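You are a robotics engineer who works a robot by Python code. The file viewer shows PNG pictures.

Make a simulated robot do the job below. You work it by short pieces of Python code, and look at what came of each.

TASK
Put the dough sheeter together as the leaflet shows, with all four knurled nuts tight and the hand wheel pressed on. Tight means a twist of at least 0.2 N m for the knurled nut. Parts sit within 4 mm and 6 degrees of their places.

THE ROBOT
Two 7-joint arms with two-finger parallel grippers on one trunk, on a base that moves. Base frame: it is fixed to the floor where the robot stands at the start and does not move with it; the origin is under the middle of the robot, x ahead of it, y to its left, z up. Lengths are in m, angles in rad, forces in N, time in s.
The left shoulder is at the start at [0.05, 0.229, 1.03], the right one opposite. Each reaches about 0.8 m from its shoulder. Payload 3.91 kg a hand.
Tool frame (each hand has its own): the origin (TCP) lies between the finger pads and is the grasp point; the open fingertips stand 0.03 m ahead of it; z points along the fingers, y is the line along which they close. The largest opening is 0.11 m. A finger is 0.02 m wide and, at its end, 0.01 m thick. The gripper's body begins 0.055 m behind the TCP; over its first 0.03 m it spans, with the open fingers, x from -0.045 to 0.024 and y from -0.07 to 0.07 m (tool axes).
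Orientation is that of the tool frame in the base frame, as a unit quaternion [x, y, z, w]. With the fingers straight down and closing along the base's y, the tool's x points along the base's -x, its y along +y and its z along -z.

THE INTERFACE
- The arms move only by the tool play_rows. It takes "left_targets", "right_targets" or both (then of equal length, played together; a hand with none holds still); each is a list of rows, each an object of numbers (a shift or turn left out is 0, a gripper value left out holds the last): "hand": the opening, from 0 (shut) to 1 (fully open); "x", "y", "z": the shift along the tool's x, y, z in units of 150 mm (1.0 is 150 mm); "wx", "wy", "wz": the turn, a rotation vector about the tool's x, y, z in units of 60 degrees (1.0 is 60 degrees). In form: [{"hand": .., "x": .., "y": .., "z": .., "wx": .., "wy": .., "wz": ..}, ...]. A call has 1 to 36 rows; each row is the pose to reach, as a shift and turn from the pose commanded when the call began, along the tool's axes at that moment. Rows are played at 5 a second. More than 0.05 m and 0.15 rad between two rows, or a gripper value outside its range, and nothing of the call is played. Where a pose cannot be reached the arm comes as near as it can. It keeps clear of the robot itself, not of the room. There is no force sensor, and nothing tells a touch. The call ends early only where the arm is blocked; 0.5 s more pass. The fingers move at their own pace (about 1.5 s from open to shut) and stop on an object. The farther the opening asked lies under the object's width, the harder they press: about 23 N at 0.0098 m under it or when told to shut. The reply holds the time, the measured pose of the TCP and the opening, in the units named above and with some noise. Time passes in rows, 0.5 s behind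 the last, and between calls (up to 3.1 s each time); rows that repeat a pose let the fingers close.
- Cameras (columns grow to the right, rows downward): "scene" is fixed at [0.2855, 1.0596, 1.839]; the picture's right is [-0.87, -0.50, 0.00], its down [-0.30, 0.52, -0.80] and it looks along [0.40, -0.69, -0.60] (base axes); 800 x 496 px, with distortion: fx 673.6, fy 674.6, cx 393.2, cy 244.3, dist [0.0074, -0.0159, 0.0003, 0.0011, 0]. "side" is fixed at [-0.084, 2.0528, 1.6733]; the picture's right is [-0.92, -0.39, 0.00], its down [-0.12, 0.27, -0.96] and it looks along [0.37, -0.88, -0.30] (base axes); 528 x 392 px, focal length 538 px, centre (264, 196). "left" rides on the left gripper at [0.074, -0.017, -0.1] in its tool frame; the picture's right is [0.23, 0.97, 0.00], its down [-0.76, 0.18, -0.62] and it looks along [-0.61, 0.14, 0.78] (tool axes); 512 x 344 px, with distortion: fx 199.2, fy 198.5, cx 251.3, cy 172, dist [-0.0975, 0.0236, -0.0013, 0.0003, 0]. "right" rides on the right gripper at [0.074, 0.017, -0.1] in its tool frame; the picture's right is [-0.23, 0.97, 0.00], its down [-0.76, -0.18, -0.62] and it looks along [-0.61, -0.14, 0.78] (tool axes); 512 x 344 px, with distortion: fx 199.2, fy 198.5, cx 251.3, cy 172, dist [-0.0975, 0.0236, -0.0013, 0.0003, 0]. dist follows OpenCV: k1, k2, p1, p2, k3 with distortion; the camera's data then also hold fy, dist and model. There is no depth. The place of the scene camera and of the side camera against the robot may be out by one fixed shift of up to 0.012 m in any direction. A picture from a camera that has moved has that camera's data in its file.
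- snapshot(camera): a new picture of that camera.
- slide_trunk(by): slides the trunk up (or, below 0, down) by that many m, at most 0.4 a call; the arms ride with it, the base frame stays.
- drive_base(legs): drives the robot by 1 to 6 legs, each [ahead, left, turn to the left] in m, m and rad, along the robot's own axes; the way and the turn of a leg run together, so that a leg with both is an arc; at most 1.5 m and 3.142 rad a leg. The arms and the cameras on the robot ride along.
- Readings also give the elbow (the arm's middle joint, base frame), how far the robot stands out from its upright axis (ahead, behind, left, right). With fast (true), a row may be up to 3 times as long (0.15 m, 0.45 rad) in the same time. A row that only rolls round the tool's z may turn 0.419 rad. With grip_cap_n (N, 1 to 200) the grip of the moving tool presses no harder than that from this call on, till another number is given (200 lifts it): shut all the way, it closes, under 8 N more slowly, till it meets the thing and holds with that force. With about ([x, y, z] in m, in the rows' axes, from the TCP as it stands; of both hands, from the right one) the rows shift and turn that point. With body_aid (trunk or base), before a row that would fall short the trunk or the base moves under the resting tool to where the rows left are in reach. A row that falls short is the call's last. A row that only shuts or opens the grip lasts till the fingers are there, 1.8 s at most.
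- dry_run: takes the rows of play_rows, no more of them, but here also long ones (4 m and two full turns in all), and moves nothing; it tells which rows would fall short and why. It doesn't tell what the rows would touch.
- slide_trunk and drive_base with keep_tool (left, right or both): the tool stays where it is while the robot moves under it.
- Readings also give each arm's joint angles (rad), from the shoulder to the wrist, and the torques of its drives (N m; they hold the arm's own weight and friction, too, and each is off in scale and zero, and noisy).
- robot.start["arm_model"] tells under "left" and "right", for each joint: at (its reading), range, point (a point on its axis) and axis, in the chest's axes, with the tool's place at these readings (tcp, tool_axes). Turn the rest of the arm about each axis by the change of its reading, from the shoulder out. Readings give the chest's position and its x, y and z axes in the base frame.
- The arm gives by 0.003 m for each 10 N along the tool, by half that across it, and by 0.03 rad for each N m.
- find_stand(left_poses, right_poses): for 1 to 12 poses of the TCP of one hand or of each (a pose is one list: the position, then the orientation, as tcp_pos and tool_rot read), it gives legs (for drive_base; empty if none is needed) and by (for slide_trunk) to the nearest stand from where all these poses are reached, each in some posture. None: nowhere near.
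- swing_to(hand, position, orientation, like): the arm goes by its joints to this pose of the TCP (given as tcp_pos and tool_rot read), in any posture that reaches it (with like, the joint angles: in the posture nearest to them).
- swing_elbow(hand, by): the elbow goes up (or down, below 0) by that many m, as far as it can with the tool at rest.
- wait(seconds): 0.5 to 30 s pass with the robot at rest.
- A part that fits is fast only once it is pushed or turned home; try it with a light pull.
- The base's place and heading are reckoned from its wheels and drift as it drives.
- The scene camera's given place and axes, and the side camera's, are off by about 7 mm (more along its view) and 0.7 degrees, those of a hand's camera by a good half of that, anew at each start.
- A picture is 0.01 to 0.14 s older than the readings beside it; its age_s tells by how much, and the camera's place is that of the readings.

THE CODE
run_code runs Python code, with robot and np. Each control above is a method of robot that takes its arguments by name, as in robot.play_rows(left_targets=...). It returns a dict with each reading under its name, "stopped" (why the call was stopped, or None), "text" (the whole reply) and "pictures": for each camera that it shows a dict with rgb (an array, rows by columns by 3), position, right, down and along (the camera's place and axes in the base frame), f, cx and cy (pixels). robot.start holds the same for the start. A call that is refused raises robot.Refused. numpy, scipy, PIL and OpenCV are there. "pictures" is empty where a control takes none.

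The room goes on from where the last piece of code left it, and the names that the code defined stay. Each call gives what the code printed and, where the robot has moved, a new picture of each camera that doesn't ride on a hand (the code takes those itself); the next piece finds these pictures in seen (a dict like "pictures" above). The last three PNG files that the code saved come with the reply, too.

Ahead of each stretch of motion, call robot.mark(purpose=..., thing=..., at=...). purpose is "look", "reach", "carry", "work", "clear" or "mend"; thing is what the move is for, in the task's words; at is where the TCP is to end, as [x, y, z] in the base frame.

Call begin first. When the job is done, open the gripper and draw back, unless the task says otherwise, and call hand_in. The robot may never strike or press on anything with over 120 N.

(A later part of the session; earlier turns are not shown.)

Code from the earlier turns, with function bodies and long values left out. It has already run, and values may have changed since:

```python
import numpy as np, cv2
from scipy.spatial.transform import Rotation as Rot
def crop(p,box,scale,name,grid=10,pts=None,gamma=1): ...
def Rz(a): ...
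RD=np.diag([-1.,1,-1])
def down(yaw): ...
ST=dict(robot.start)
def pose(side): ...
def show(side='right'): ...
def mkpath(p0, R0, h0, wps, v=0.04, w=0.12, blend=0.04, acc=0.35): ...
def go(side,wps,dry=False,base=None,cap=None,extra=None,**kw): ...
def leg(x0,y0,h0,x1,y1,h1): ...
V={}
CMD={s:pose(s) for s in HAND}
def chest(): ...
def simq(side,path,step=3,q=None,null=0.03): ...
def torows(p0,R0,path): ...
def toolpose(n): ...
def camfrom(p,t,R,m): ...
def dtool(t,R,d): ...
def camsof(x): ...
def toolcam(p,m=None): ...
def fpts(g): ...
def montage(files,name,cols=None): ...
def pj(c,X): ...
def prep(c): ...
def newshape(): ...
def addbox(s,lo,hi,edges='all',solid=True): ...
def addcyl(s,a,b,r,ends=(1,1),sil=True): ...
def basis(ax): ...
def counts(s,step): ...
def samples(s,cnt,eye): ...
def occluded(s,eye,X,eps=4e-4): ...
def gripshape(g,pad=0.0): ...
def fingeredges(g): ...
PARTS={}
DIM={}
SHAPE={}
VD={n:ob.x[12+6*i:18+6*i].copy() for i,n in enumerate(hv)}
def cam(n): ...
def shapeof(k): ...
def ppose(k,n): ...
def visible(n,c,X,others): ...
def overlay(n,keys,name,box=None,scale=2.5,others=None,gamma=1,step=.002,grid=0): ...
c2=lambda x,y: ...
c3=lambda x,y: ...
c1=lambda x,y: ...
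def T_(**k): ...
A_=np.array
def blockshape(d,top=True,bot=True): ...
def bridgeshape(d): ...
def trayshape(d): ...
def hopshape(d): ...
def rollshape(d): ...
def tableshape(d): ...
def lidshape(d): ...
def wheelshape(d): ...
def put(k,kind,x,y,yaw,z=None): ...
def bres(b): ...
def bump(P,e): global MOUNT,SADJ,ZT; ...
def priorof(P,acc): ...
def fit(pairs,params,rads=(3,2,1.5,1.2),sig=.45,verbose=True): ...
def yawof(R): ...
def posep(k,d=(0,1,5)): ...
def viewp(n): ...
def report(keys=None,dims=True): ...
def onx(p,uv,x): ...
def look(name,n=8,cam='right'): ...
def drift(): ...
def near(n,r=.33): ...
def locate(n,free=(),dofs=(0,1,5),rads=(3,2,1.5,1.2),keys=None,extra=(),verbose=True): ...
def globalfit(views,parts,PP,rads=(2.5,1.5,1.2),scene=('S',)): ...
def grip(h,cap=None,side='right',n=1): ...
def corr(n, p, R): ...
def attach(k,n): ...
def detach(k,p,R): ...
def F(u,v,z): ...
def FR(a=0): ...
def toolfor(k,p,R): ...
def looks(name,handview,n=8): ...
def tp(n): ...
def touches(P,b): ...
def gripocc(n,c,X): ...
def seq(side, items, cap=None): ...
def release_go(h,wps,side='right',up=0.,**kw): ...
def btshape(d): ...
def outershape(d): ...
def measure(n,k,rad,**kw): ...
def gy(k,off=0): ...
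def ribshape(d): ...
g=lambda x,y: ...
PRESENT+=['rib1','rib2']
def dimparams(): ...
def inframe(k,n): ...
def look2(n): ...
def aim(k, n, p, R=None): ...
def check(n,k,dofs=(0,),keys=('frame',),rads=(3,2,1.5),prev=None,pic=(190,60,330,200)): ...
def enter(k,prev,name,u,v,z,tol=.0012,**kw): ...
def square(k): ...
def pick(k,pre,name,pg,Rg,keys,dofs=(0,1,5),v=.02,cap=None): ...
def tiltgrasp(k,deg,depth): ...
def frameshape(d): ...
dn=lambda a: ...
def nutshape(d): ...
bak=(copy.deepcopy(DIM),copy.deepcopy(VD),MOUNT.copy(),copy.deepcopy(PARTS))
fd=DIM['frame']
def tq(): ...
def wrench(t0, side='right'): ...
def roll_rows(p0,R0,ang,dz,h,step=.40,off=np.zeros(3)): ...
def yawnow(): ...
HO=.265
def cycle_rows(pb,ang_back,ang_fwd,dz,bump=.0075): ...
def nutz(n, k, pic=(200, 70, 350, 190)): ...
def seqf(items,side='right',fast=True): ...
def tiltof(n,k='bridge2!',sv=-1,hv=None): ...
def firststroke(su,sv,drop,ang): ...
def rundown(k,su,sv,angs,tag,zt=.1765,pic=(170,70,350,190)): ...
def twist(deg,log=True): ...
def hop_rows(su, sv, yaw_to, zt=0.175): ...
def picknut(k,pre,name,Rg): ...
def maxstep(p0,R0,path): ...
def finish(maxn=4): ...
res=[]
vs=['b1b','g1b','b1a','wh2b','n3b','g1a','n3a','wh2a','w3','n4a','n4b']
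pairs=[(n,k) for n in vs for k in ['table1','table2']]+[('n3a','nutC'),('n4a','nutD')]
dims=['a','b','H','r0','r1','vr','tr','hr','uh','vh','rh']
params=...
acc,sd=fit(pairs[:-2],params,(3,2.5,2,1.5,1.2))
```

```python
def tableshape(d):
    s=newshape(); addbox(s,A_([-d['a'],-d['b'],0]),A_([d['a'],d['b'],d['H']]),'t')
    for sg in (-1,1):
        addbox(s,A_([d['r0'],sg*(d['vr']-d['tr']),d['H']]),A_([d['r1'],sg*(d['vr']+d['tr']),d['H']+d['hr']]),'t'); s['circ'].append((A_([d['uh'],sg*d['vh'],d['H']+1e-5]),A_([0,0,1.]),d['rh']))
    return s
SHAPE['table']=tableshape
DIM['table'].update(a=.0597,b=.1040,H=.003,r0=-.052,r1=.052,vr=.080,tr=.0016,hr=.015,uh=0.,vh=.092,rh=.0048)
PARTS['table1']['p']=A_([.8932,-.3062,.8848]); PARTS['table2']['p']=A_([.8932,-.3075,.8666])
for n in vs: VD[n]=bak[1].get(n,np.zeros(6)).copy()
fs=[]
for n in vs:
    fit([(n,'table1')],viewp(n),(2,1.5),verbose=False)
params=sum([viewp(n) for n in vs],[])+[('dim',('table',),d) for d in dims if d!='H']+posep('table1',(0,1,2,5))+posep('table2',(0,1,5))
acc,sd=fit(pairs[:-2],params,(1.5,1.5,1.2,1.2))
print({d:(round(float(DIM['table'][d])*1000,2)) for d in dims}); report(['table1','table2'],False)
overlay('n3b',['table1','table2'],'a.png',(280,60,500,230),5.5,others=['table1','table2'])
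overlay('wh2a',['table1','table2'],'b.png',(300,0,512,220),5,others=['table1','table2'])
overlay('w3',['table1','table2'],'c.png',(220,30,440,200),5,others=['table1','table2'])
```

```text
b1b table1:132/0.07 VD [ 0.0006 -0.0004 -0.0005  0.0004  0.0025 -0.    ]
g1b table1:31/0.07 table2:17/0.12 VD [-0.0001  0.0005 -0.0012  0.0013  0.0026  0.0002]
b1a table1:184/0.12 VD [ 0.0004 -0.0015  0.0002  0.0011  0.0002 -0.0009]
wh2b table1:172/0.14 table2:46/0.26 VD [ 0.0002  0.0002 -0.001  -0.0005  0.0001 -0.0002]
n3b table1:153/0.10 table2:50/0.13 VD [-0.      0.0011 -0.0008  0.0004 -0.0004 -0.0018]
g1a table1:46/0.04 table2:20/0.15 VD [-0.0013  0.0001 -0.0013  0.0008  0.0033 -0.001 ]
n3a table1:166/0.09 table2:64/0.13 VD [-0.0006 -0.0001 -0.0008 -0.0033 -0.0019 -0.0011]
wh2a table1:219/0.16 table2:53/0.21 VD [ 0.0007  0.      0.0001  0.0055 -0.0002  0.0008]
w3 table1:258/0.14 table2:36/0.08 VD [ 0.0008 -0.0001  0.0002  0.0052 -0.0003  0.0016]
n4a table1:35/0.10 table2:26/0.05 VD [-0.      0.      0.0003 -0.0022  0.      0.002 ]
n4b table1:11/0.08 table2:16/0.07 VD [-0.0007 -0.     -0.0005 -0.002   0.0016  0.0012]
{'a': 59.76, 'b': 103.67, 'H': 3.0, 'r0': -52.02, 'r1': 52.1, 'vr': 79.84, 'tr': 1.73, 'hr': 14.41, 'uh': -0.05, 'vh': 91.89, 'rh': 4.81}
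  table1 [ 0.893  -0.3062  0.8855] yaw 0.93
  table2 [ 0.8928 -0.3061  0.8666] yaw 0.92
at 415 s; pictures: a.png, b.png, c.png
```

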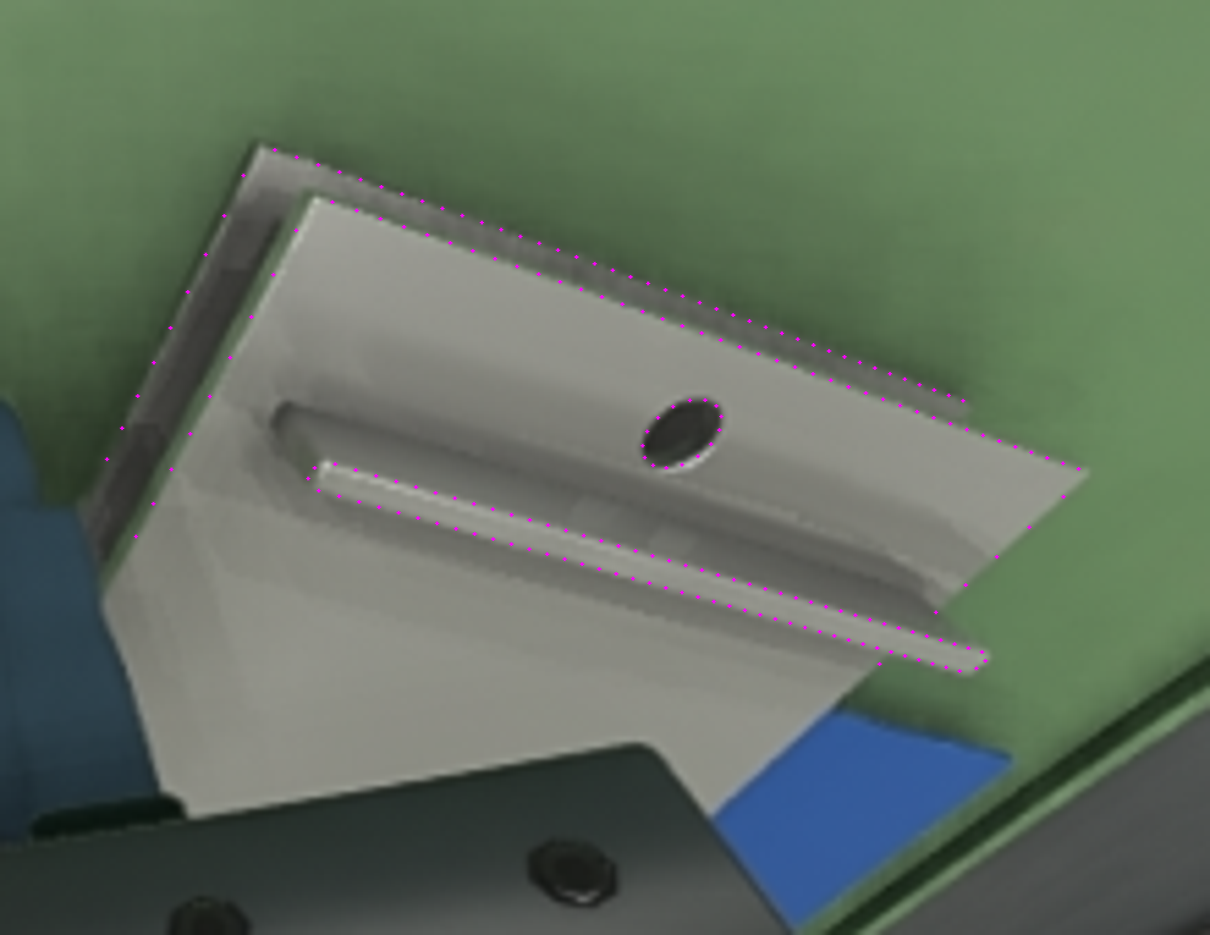

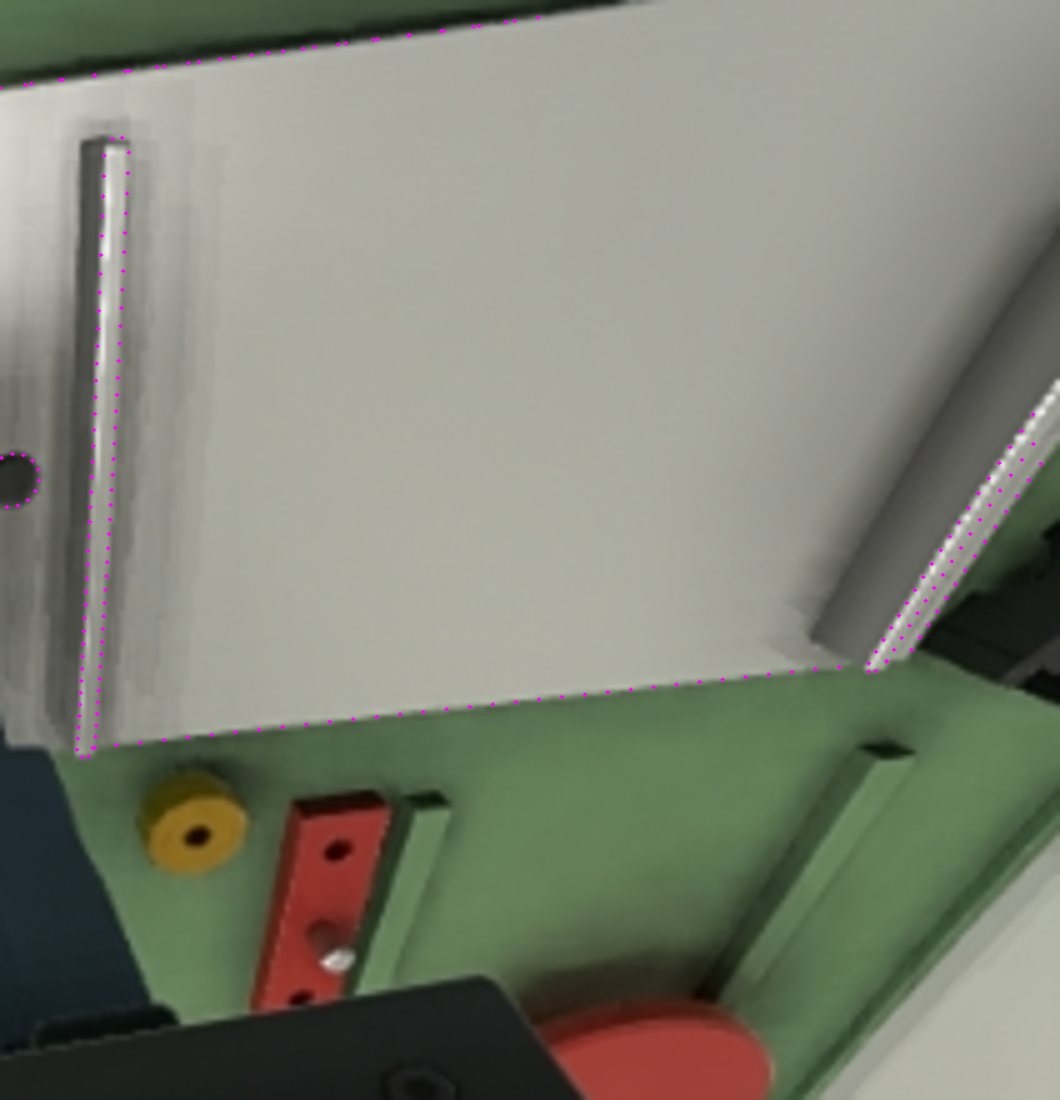

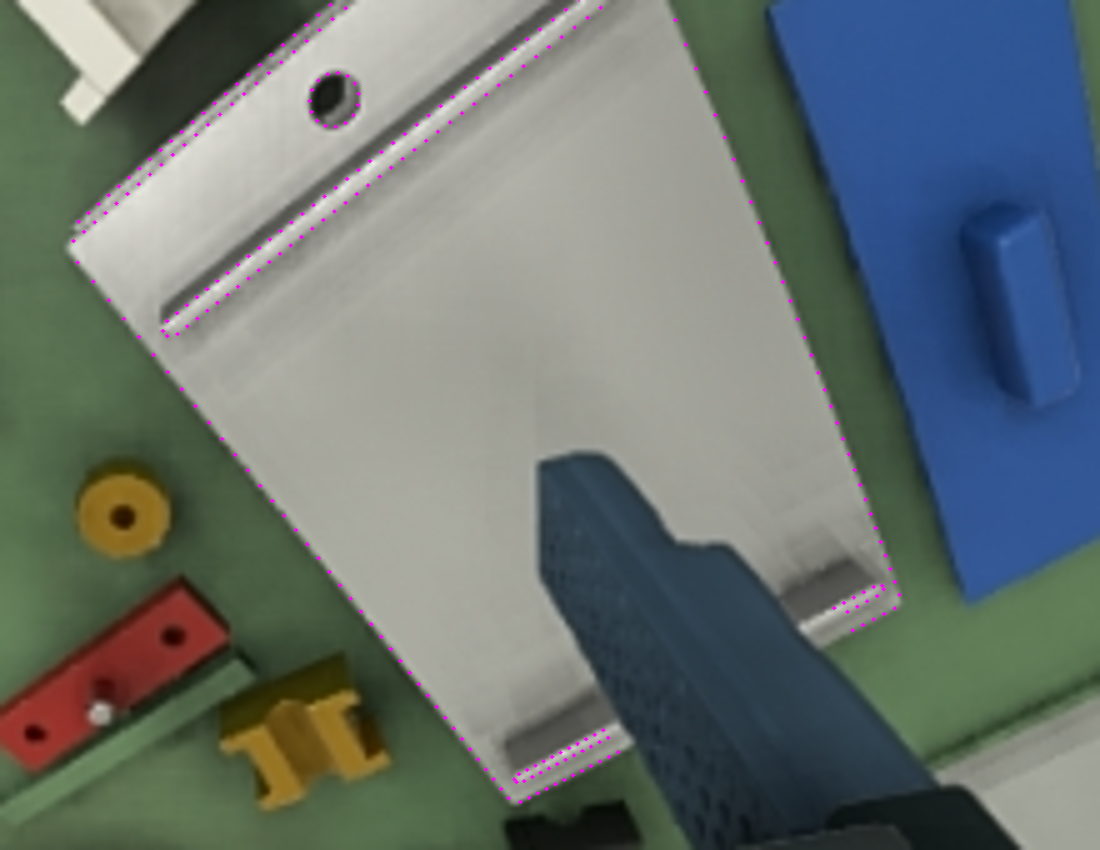

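```python
DIM['table'].update(tr=.0018,hr=.0147)
def ribgrasp(k,dz=.0008):
    P=PARTS[k]; d=DIM['table']; return P['p']+P['R']@A_([-.017,-d['vr'],d['H']+dz+.03]),gy(k,-180)
pg,Rg=ribgrasp('table1'); p0,R0=CMD['right']
wps=[(p0+[0,0,.045],R0,.30),(A_([.80,.17,1.09]),dn(-205),.25),(A_([.865,-.27,1.0]),dn(-183),.2),(pg+[0,.004,.045],Rg,.2),(pg+[0,0,.022],Rg,.2,.6)]
path=mkpath(p0,R0,.3,wps,w=.135,v=.04,blend=.06); t=robot.dry_run(right_targets=torows(p0,R0,path))['text']; print(t,len(path),maxstep(p0,R0,path)); simq('right',path,5)
if 'every row' in t:
    robot.mark(purpose='reach',thing='table',at=[float(x) for x in pg])
    release_go(HO,wps,w=.135,v=.04,blend=.06); drift(); tq(); print(ST['right_elbow'])
    look2('t1a'); locate('t1a',keys=['table1','table2']); 
    overlay('t1a',PRESENT,'b.png',scale=2.2)
```

```text
every row is in reach 27 (np.float64(0.046444264440354294), np.float64(0.033473982732782084))
[0.782 0.467 1.053] e 0.0000 [ 1.83 -0.27 -1.68  0.66 -1.28  1.66  2.01] elb [0.7  0.18 1.21]
[0.79  0.332 1.091] e 0.0000 [ 1.97  0.25 -1.69  1.38 -1.19  1.63  2.11] elb [0.77 0.03 1.26]
[0.805 0.136 1.082] e 0.0000 [ 2.07  0.88 -1.75  1.92 -1.2   1.66  1.87] elb [ 0.76 -0.16  1.24]
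[ 0.833 -0.056  1.044] e 0.0000 [ 2.04  1.47 -1.75  2.02 -1.4   1.81  1.25] elb [ 0.66 -0.29  1.16]
[ 0.862 -0.248  1.004] e 0.0000 [ 1.84  1.78 -1.61  1.7  -1.6   1.8   0.43] elb [ 0.58 -0.33  1.13]
[ 0.877 -0.386  0.945] e 0.0000 [ 1.61  1.77 -1.61  1.22 -1.58  1.57 -0.13] elb [ 0.58 -0.33  1.14]
[ 0.877 -0.386  0.941] e 0.0000 [ 1.58  1.77 -1.61  1.21 -1.56  1.55 -0.14] elb [ 0.58 -0.33  1.14]
reading-cmd mm [ 0.1 -0.1 -0. ] mrad [ 0.  -2.  -0.2]
q7 -0.138 torques [1.68, -6.22, 3.74, 0.89, 0.02, 0.0, 0.31] gap 0.0231
[0.5809, -0.3301, 1.1242]
t1a table1:281/0.18 table2:40/0.17 VD [ 0.0012 -0.0003  0.0003 -0.0025  0.0001 -0.0012]
at 421 s; pictures: scene, side, b.png
```

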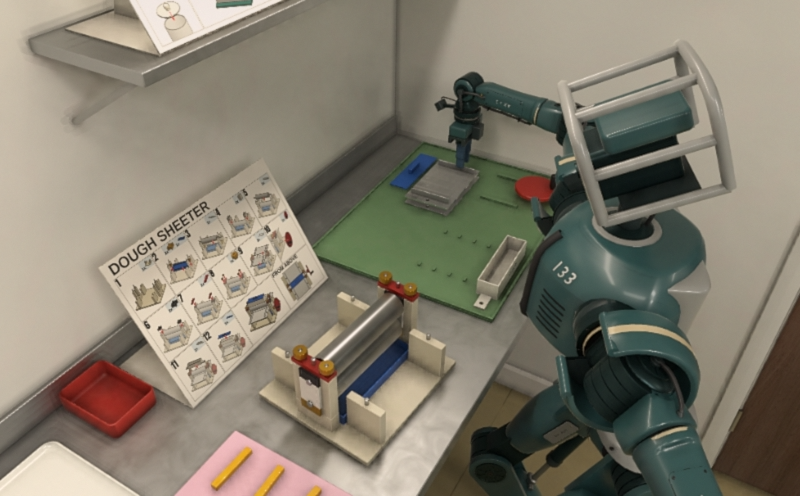

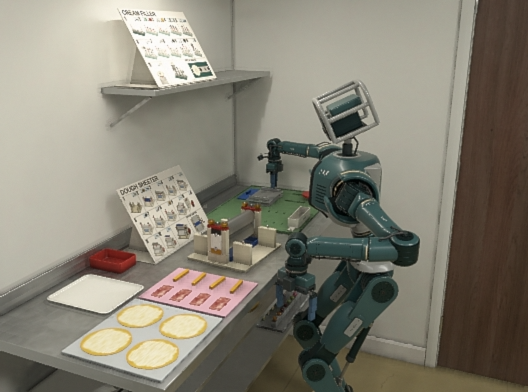

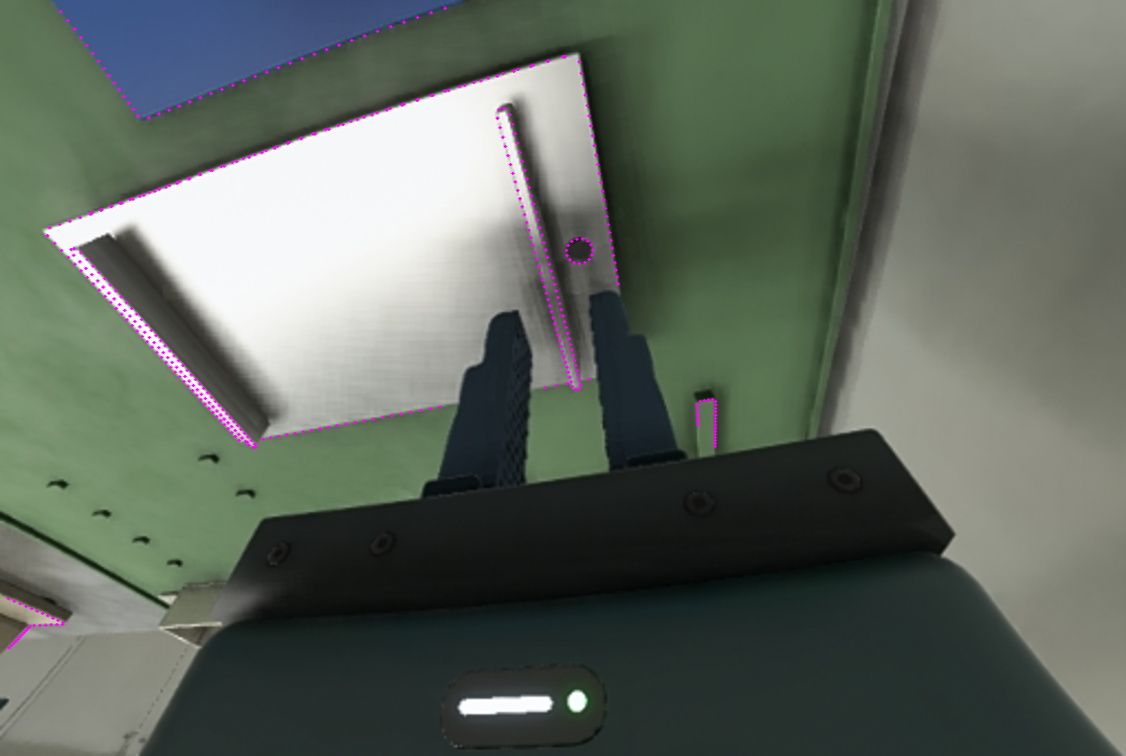

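```python
p,R=corr('t1a',pg,Rg); go('right',[(p,R,.12)],v=.012,extra=[0.]); drift(); tq()
look2('t1b'); locate('t1b',free=['table1'],keys=['table1','table2']); attach('table1','t1b'); T0=np.array(ST['right_joint torques'])
robot.mark(purpose='carry',thing='table',at=[float(x) for x in F(.071,-.08,.11)])
p,R=CMD['right']; go('right',[(p+[0,0,.03],R)],v=.012); drift(); tq(); wrench(T0)
look2('t1c'); fit([('t1c','table1@')],posep('table1@',(0,1,2,3,4,5)),(6,4,3,2,1.5))
P=PARTS['table1@']; print(P['p'],np.degrees(Rot.from_matrix(P['R']@RD.T@Rz(np.pi)).as_rotvec()), np.degrees(Rot.from_matrix(ppose('table1@','t1c')[1]).as_euler('zyx')))
overlay('t1c',PRESENT,'b.png',scale=2.2)
```

```text
reading-cmd mm [-0.1 -0.1  2.7] mrad [-0.5  2.1 -1.4]
q7 -0.138 torques [0.72, -4.56, 2.81, 0.54, 0.33, -0.12, 0.23] gap 0.0041
t1b table1:266/0.11 table2:40/0.06 VD [ 0.0008  0.      0.0024 -0.0033  0.0022 -0.0005]
table1 in tool [ 0.0176 -0.0797  0.0357] [-3.1408 -0.0021  0.0032]
reading-cmd mm [-0.2  0.1 -1.4] mrad [-2.5  2.1  0.6]
q7 -0.136 torques [2.28, -4.87, 4.29, 0.39, 0.21, -0.09, 0.38] gap 0.0041
wrench [ 0.3  0.5 -5.6] [0.01 0.01 0.15]
t1c table1@:271/0.12 VD None
[ 0.0176 -0.0796  0.0362] [-0.0986  0.1715  0.0891] [ 0.9106 -0.1794  0.0465]
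at 425 s; pictures: scene, side, b.png
```

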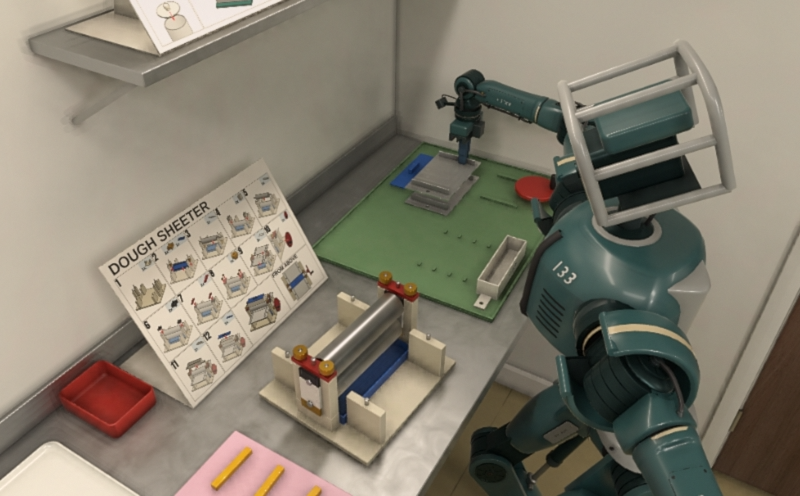

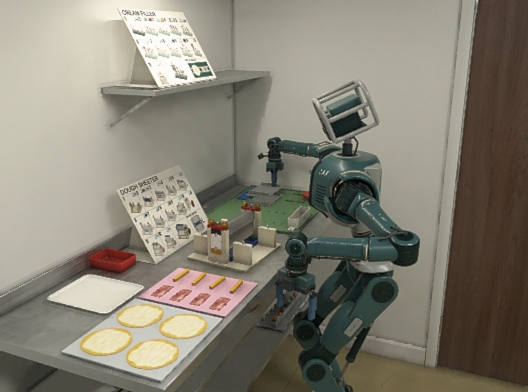

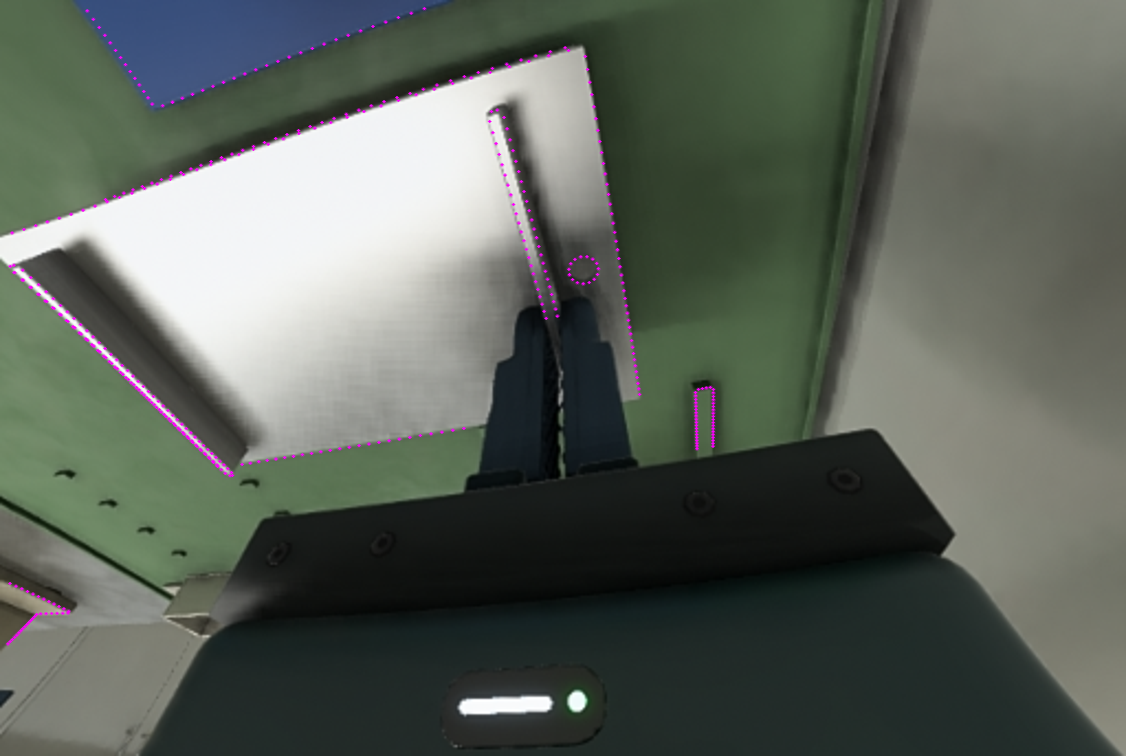

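```python
UP=fd['up']; ZW=fd['hw']+.001; ZP=fd['hw']+fd['lp']
def tpose(k,u,v,z): return toolfor(k,F(u,v,z),FR())
p0,R0=CMD['right']; ph,Rh=tpose('table1',UP+.002,0,ZP+.006); ff=A_([-.0012,.0008,.0008])
pm,_=tpose('table1',UP+.028,-.02,ZP+.03)
wps=[(p0+[0,.01,.035],R0,0),(A_([pm[0]+.005,pm[1]-.2,pm[2]+.012]),Rh,0),(pm,Rh,0),(tpose('table1',UP+.016,0,ZP+.014)[0]+ff,Rh,0,.5),(ph+ff,Rh,0,.25)]
path=mkpath(p0,R0,0,wps,v=.035,blend=.05); t=robot.dry_run(right_targets=torows(p0,R0,path))['text']; print(t,len(path),maxstep(p0,R0,path))
for a in path[-14:]:
    print(np.round(FR().T@(a[0]+a[1]@PARTS['table1@']['p']-F(0,0,0))*1000,1))
```

```text
every row is in reach 26 (np.float64(0.03905360485595752), np.float64(0.009908862363563472))
[ 155.2 -284.8  120.5]
[ 149.1 -251.9  124.4]
[ 143.7 -218.9  126.6]
[ 138.4 -185.6  126.7]
[ 133.8 -152.   125. ]
[ 129.3 -118.4  122.9]
[124.8 -84.8 120.9]
[119.7 -48.4 118.3]
[114. -21. 114.]
[107.9  -7.3 107.6]
[100.3  -0.4 100.7]
[93.9  0.7 96.6]
[90.1  0.7 94.5]
[88.9  0.7 93.8]
at 425 s; pictures: scene, side
```

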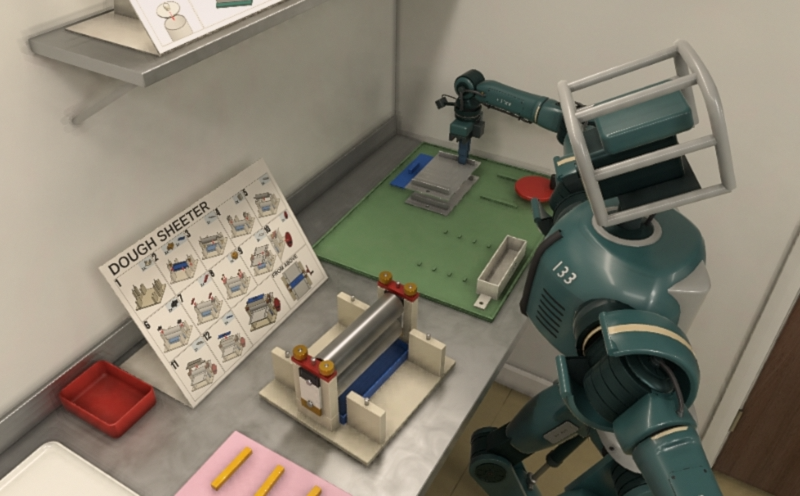

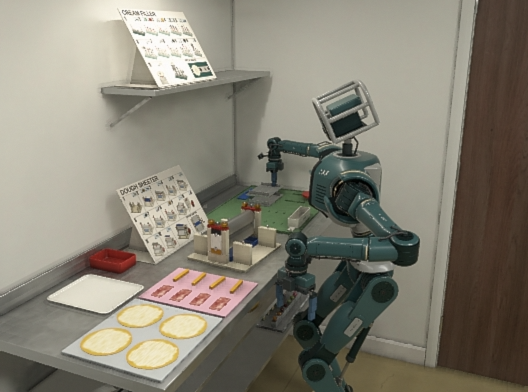

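```python
robot.mark(purpose='carry',thing='table',at=[float(x) for x in ph])
r=go('right',wps,v=.035,blend=.05); drift(); tq()
e,Rb=check('t1d','table1@',dofs=(0,1,2,3,4,5),pic=(0,0,400,240)); print(PARTS['table1@']['p'])
```

```text
reading-cmd mm [-1.2 -0.7 -2. ] mrad [0.2 1.1 2.2]
q7 1.710 torques [17.1, -0.59, 4.91, -2.43, -0.05, -0.1, 0.27] gap 0.0041
t1d frame:195/0.18 table1@:273/0.18 VD [ 0.0015 -0.0005 -0.0026  0.0026  0.0001 -0.0009]
table1@ in frame mm [90.4   0.35 90.73] yaw,pitch,roll deg [-0.01  0.23  0.11]
[ 0.0174 -0.0796  0.0369]
at 430 s; pictures: scene, side, b.png
```

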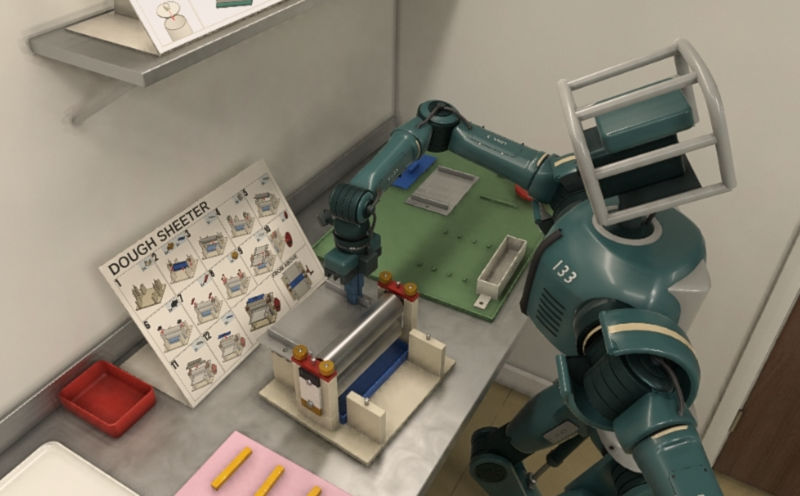

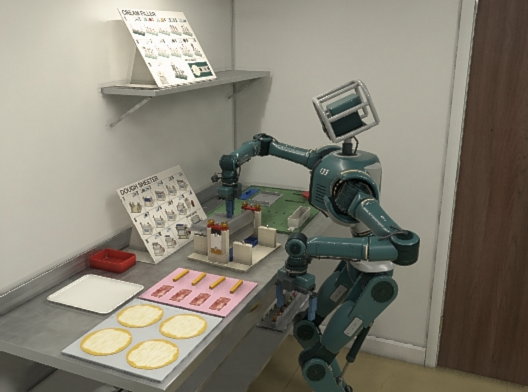

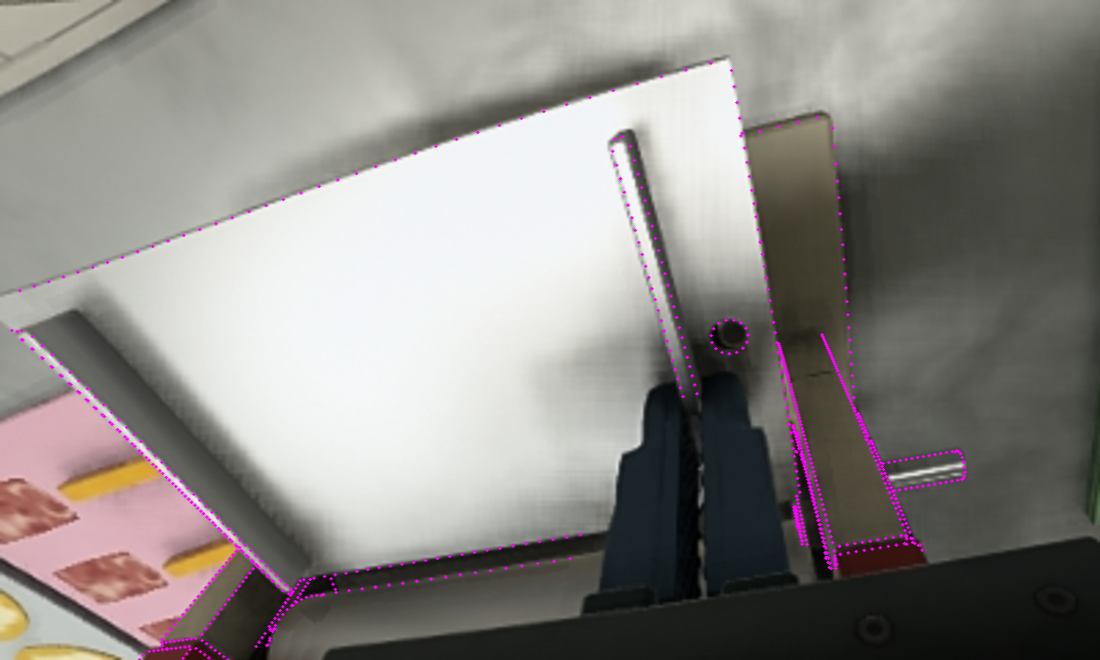

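```python
c=cam('t1d'); X=F(UP,-fd['vw'],ZP); up_=pj(c,X[None])[0]; print(up_)
crop(c,(245,102,285,142),22,'a.png',grid=0,gamma=.45,pts=[up_])
looks('t1ds','t1d',16); overlay('t1ds',['table1@','frame'],'c.png',(250,265,390,385),8,others=PRESENT,step=.004)
```

```text
[265.789  120.8187]
at 430 s; pictures: a.png, c.png
```

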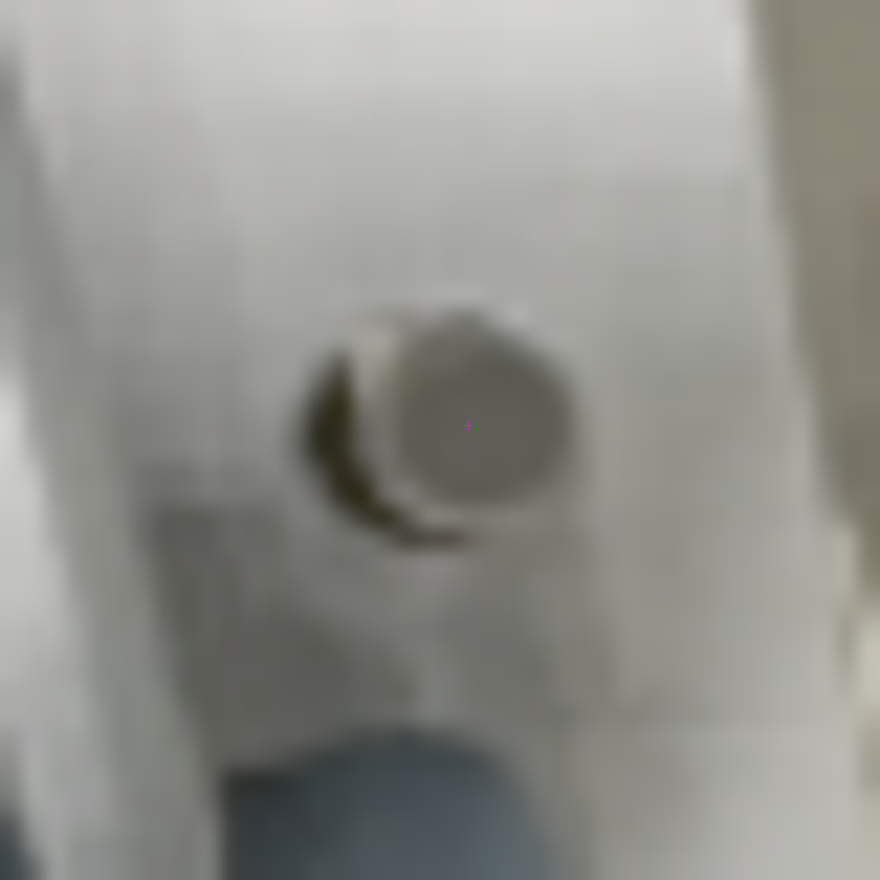

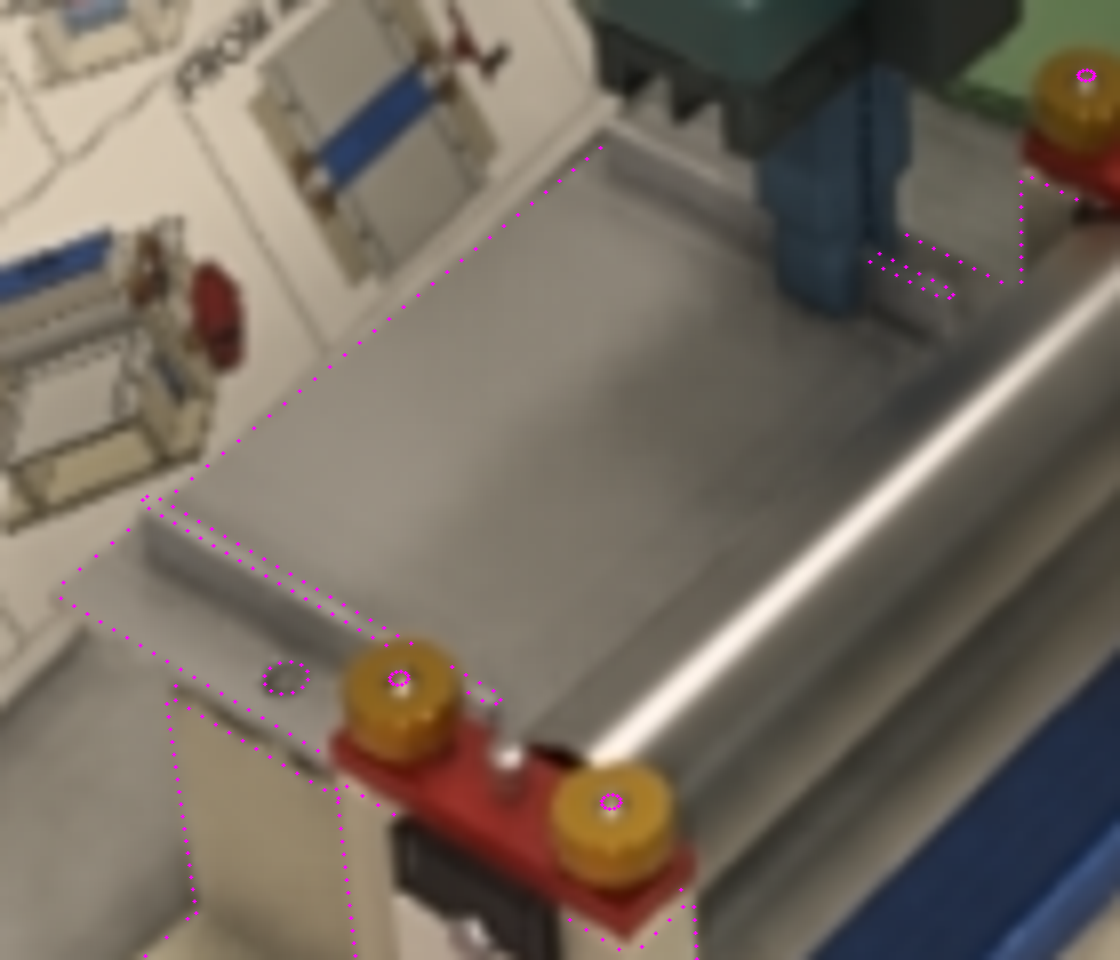

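```python
pa,Ra_=aim('table1@','t1d',F(UP,0,ZP+.003),FR()); pb=pa-[0,0,.0065]
go('right',[(pa,Ra_),(pb,Ra_)],v=.004,blend=.0005); drift(); tq()
e,Rb=check('t1e','table1@',dofs=(0,1,2,3,4,5),prev='t1d',pic=None); print(PARTS['table1@']['p'])
crop(V['t1e'],(245,102,285,142),14,'a.png',grid=0,gamma=.45); looks('t1es','t1e',16); crop(cam('t1es'),(255,325,325,375),14,'c.png',grid=0)
```

```text
reading-cmd mm [-0.8  0.2 -1.7] mrad [0.3 1.  2.1]
q7 1.724 torques [17.71, 0.47, 4.77, -2.39, -0.13, -0.23, 0.2] gap 0.0041
t1e frame:215/0.19 table1@:276/0.20 VD [ 0.001  -0.0015 -0.0018  0.0022  0.001  -0.0031]
table1@ in frame mm [87.84 -1.07 84.24] yaw,pitch,roll deg [-0.12 -0.   -0.06]
[ 0.0175 -0.0796  0.0368]
at 432 s; pictures: scene, side, a.png, c.png
```

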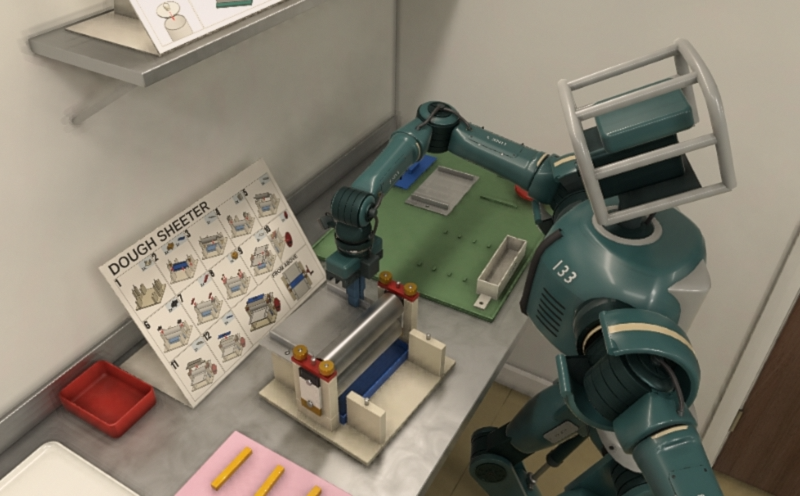

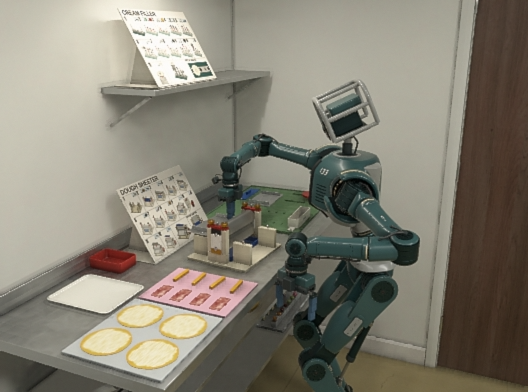

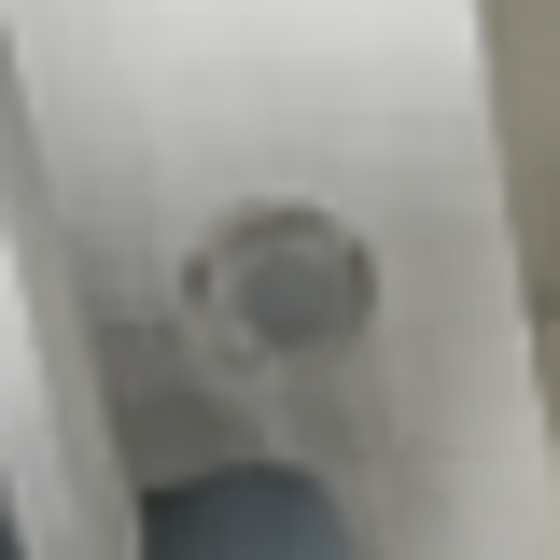

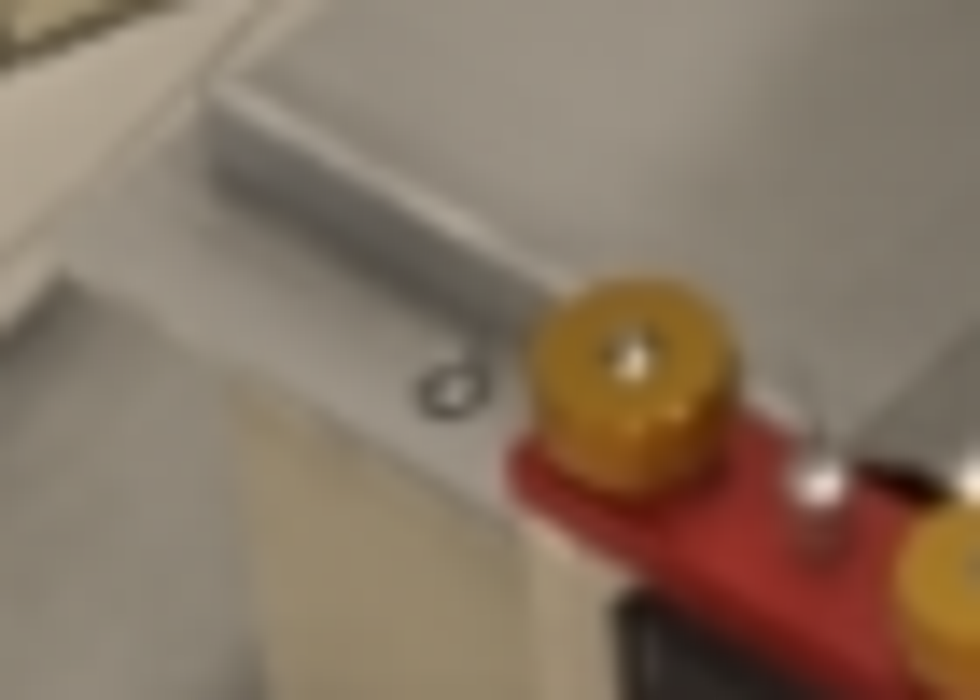

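```python
T0=np.array(ST['right_joint torques']); p,R=CMD['right']; go('right',[(p-[0,0,.0085],R)],v=.005); drift(); tq(); wrench(T0)
e,Rb=check('t1f','table1@',dofs=(0,1,2,3,4,5),prev='t1e',pic=(100,20,380,230)); print(PARTS['table1@']['p'])
```

```text
reading-cmd mm [-0.2 -0.7 -0.8] mrad [4.3 0.8 4.1]
q7 1.724 torques [16.91, 0.16, 4.76, -2.01, -0.21, -0.09, 0.29] gap 0.0041
wrench [1.  0.1 0.7] [0.1  0.26 0.08]
t1f frame:221/0.22 table1@:265/0.18 VD [ 0.001  -0.0014 -0.0006  0.0047  0.0002 -0.0027]
table1@ in frame mm [87.87 -0.92 77.37] yaw,pitch,roll deg [-0.09 -0.04  0.3 ]
[ 0.0174 -0.0796  0.0366]
at 433 s; pictures: scene, side, b.png
```

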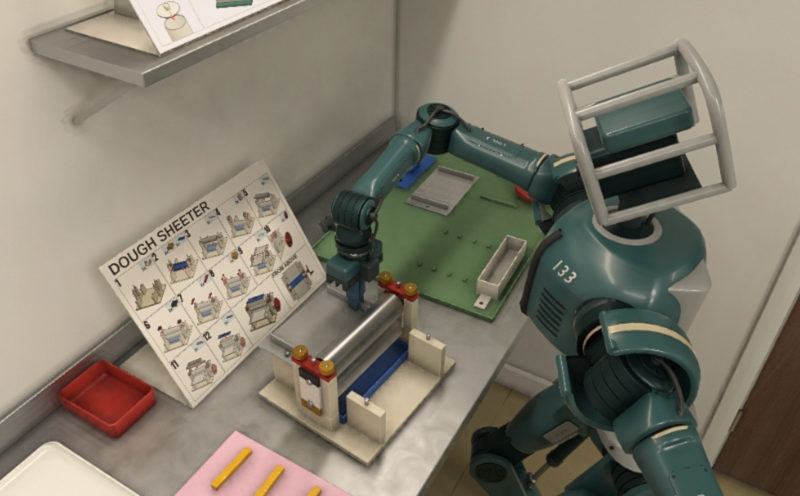

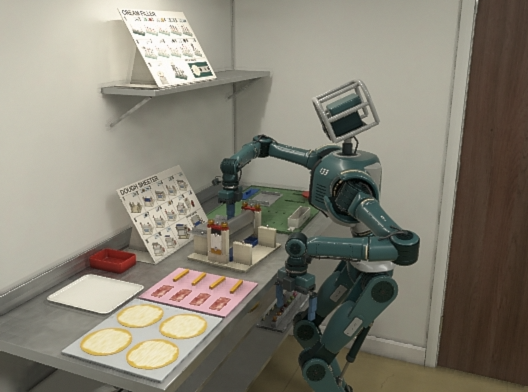

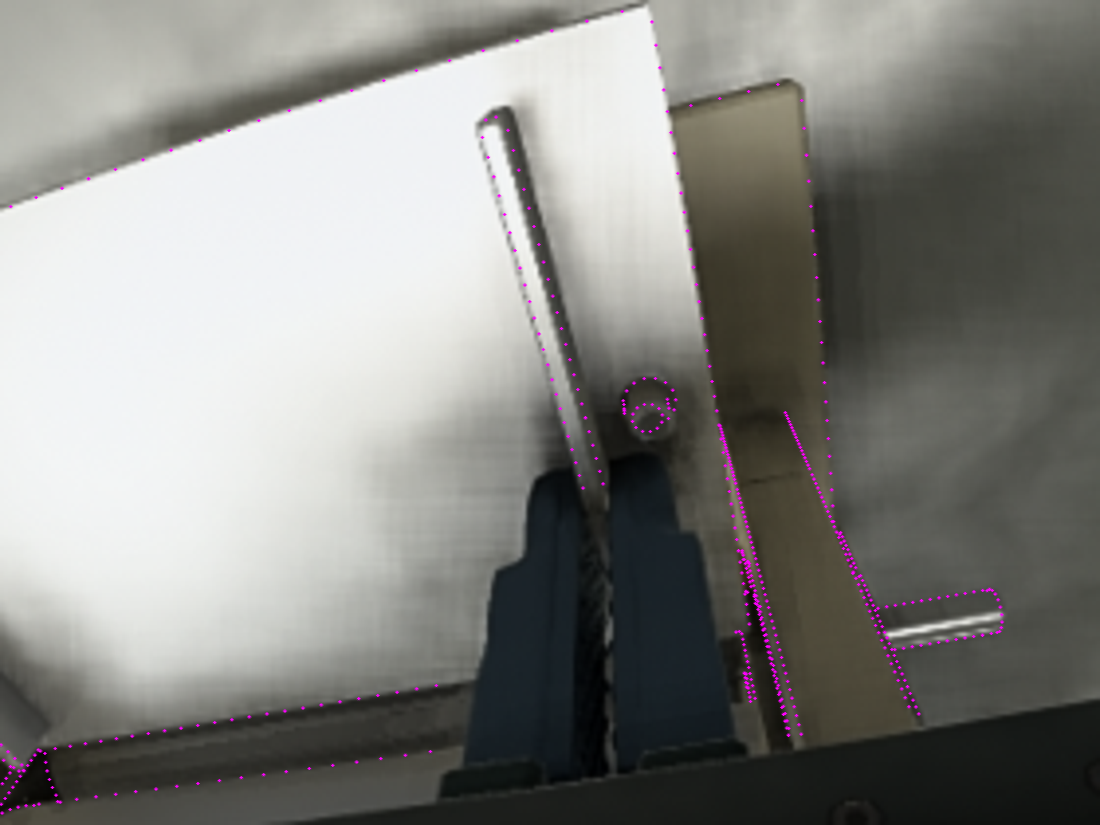

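```python
pg,Rg=ribgrasp('table2',dz=.0024); p0,R0=CMD['right']
wps=[(p0+[.004,0,.05],R0,.16),(A_([.84,.05,1.03]),dn(-184),.2),(A_([.872,-.30,.975]),Rg,.2),(pg+[0,.004,.04],Rg,.2),(pg+[0,0,.021],Rg,.2,.6)]
path=mkpath(p0,R0,.14,wps,v=.04,blend=.05); t=robot.dry_run(right_targets=torows(p0,R0,path))['text']; print(t,len(path),maxstep(p0,R0,path))
if 'every row' in t:
    robot.mark(purpose='reach',thing='table',at=[float(x) for x in pg])
    release_go(.14,wps,v=.04,blend=.05); drift(); tq(); detach('table1',F(UP,0,.077),FR())
    look2('t2a'); locate('t2a',free=['table2'],keys=['table2']); report(['table2'],False)
    overlay('t2a',PRESENT,'b.png',scale=2.2)
```

```text
every row is in reach 22 (np.float64(0.04278352441029247), np.float64(0.009432971678878296))
reading-cmd mm [-0.6 -0.4 -1.4] mrad [-2. -0. -0.]
q7 -0.138 torques [1.74, -5.7, 3.91, 0.28, -0.03, 0.06, 0.35] gap 0.0216
t2a table2:235/0.21 VD [ 0.     -0.     -0.0005  0.0068 -0.0037 -0.    ]
  table2 [ 0.8927 -0.3048  0.8666] yaw 1.08
at 438 s; pictures: scene, side, b.png
```

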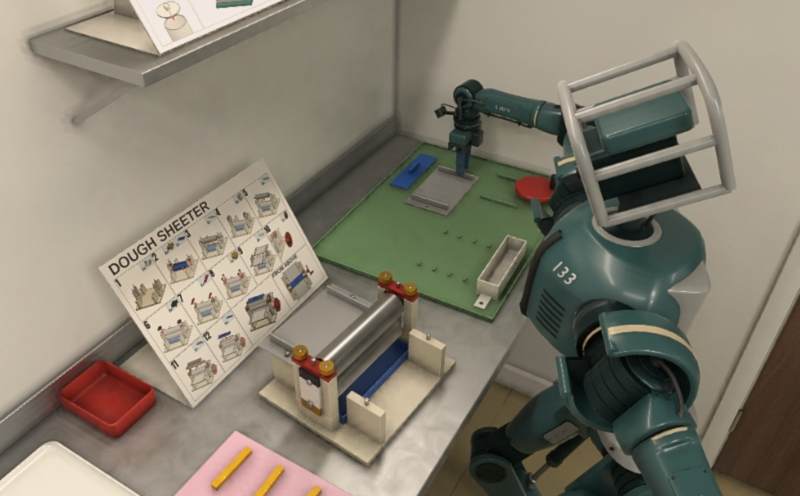

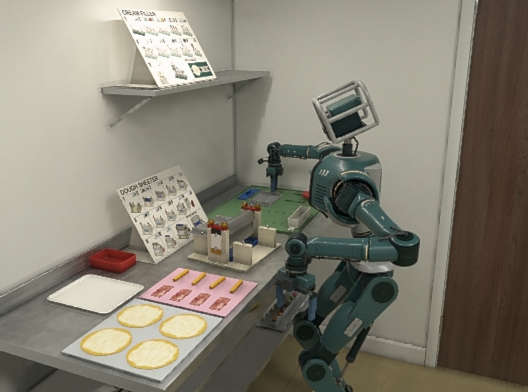

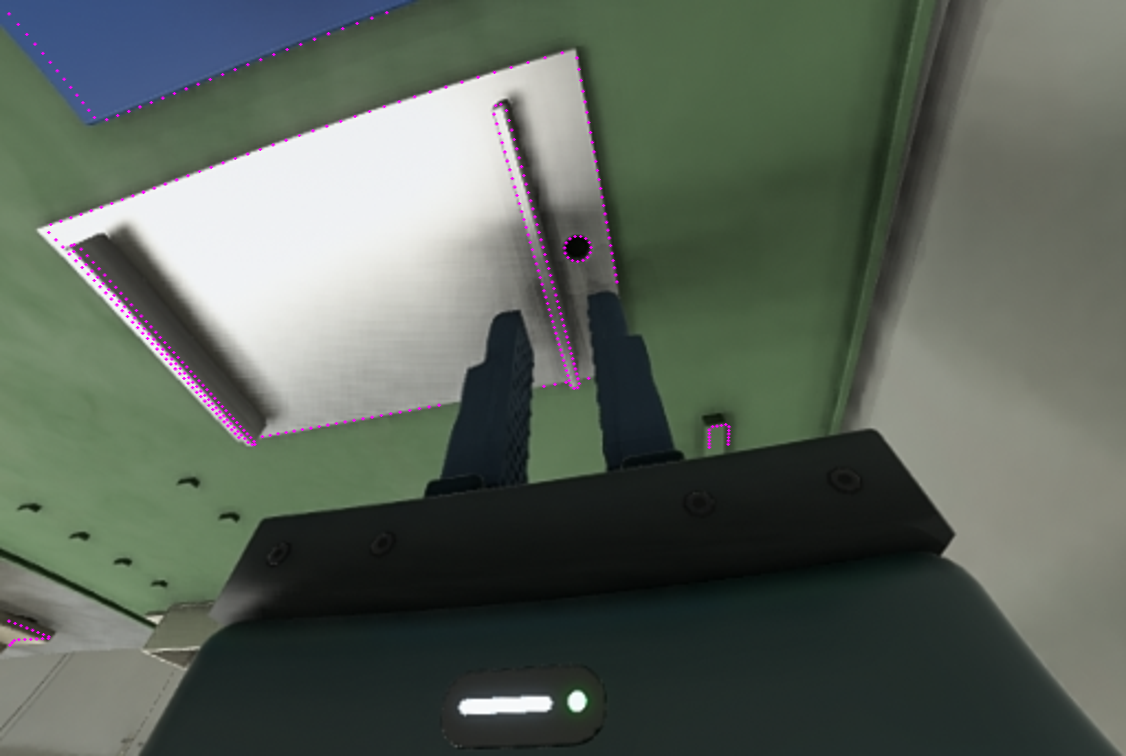

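```python
VD['t2a']=A_([.0005,0,-.0018,-.002,0,0]); PARTS['table2']['p']=A_([.8928,-.3058,.8666])
fit([('t2a','table2')],viewp('t2a')+posep('table2'),(1.5,1.5,1.2)); report(['table2'],False)
overlay('t2a',['table2'],'b.png',(0,0,300,220),3.6)
```

```text
t2a table2:276/0.17 VD [ 0.     -0.     -0.0011 -0.003   0.004  -0.    ]
  table2 [ 0.8924 -0.3052  0.8666] yaw 1.04
at 438 s; pictures: b.png
```

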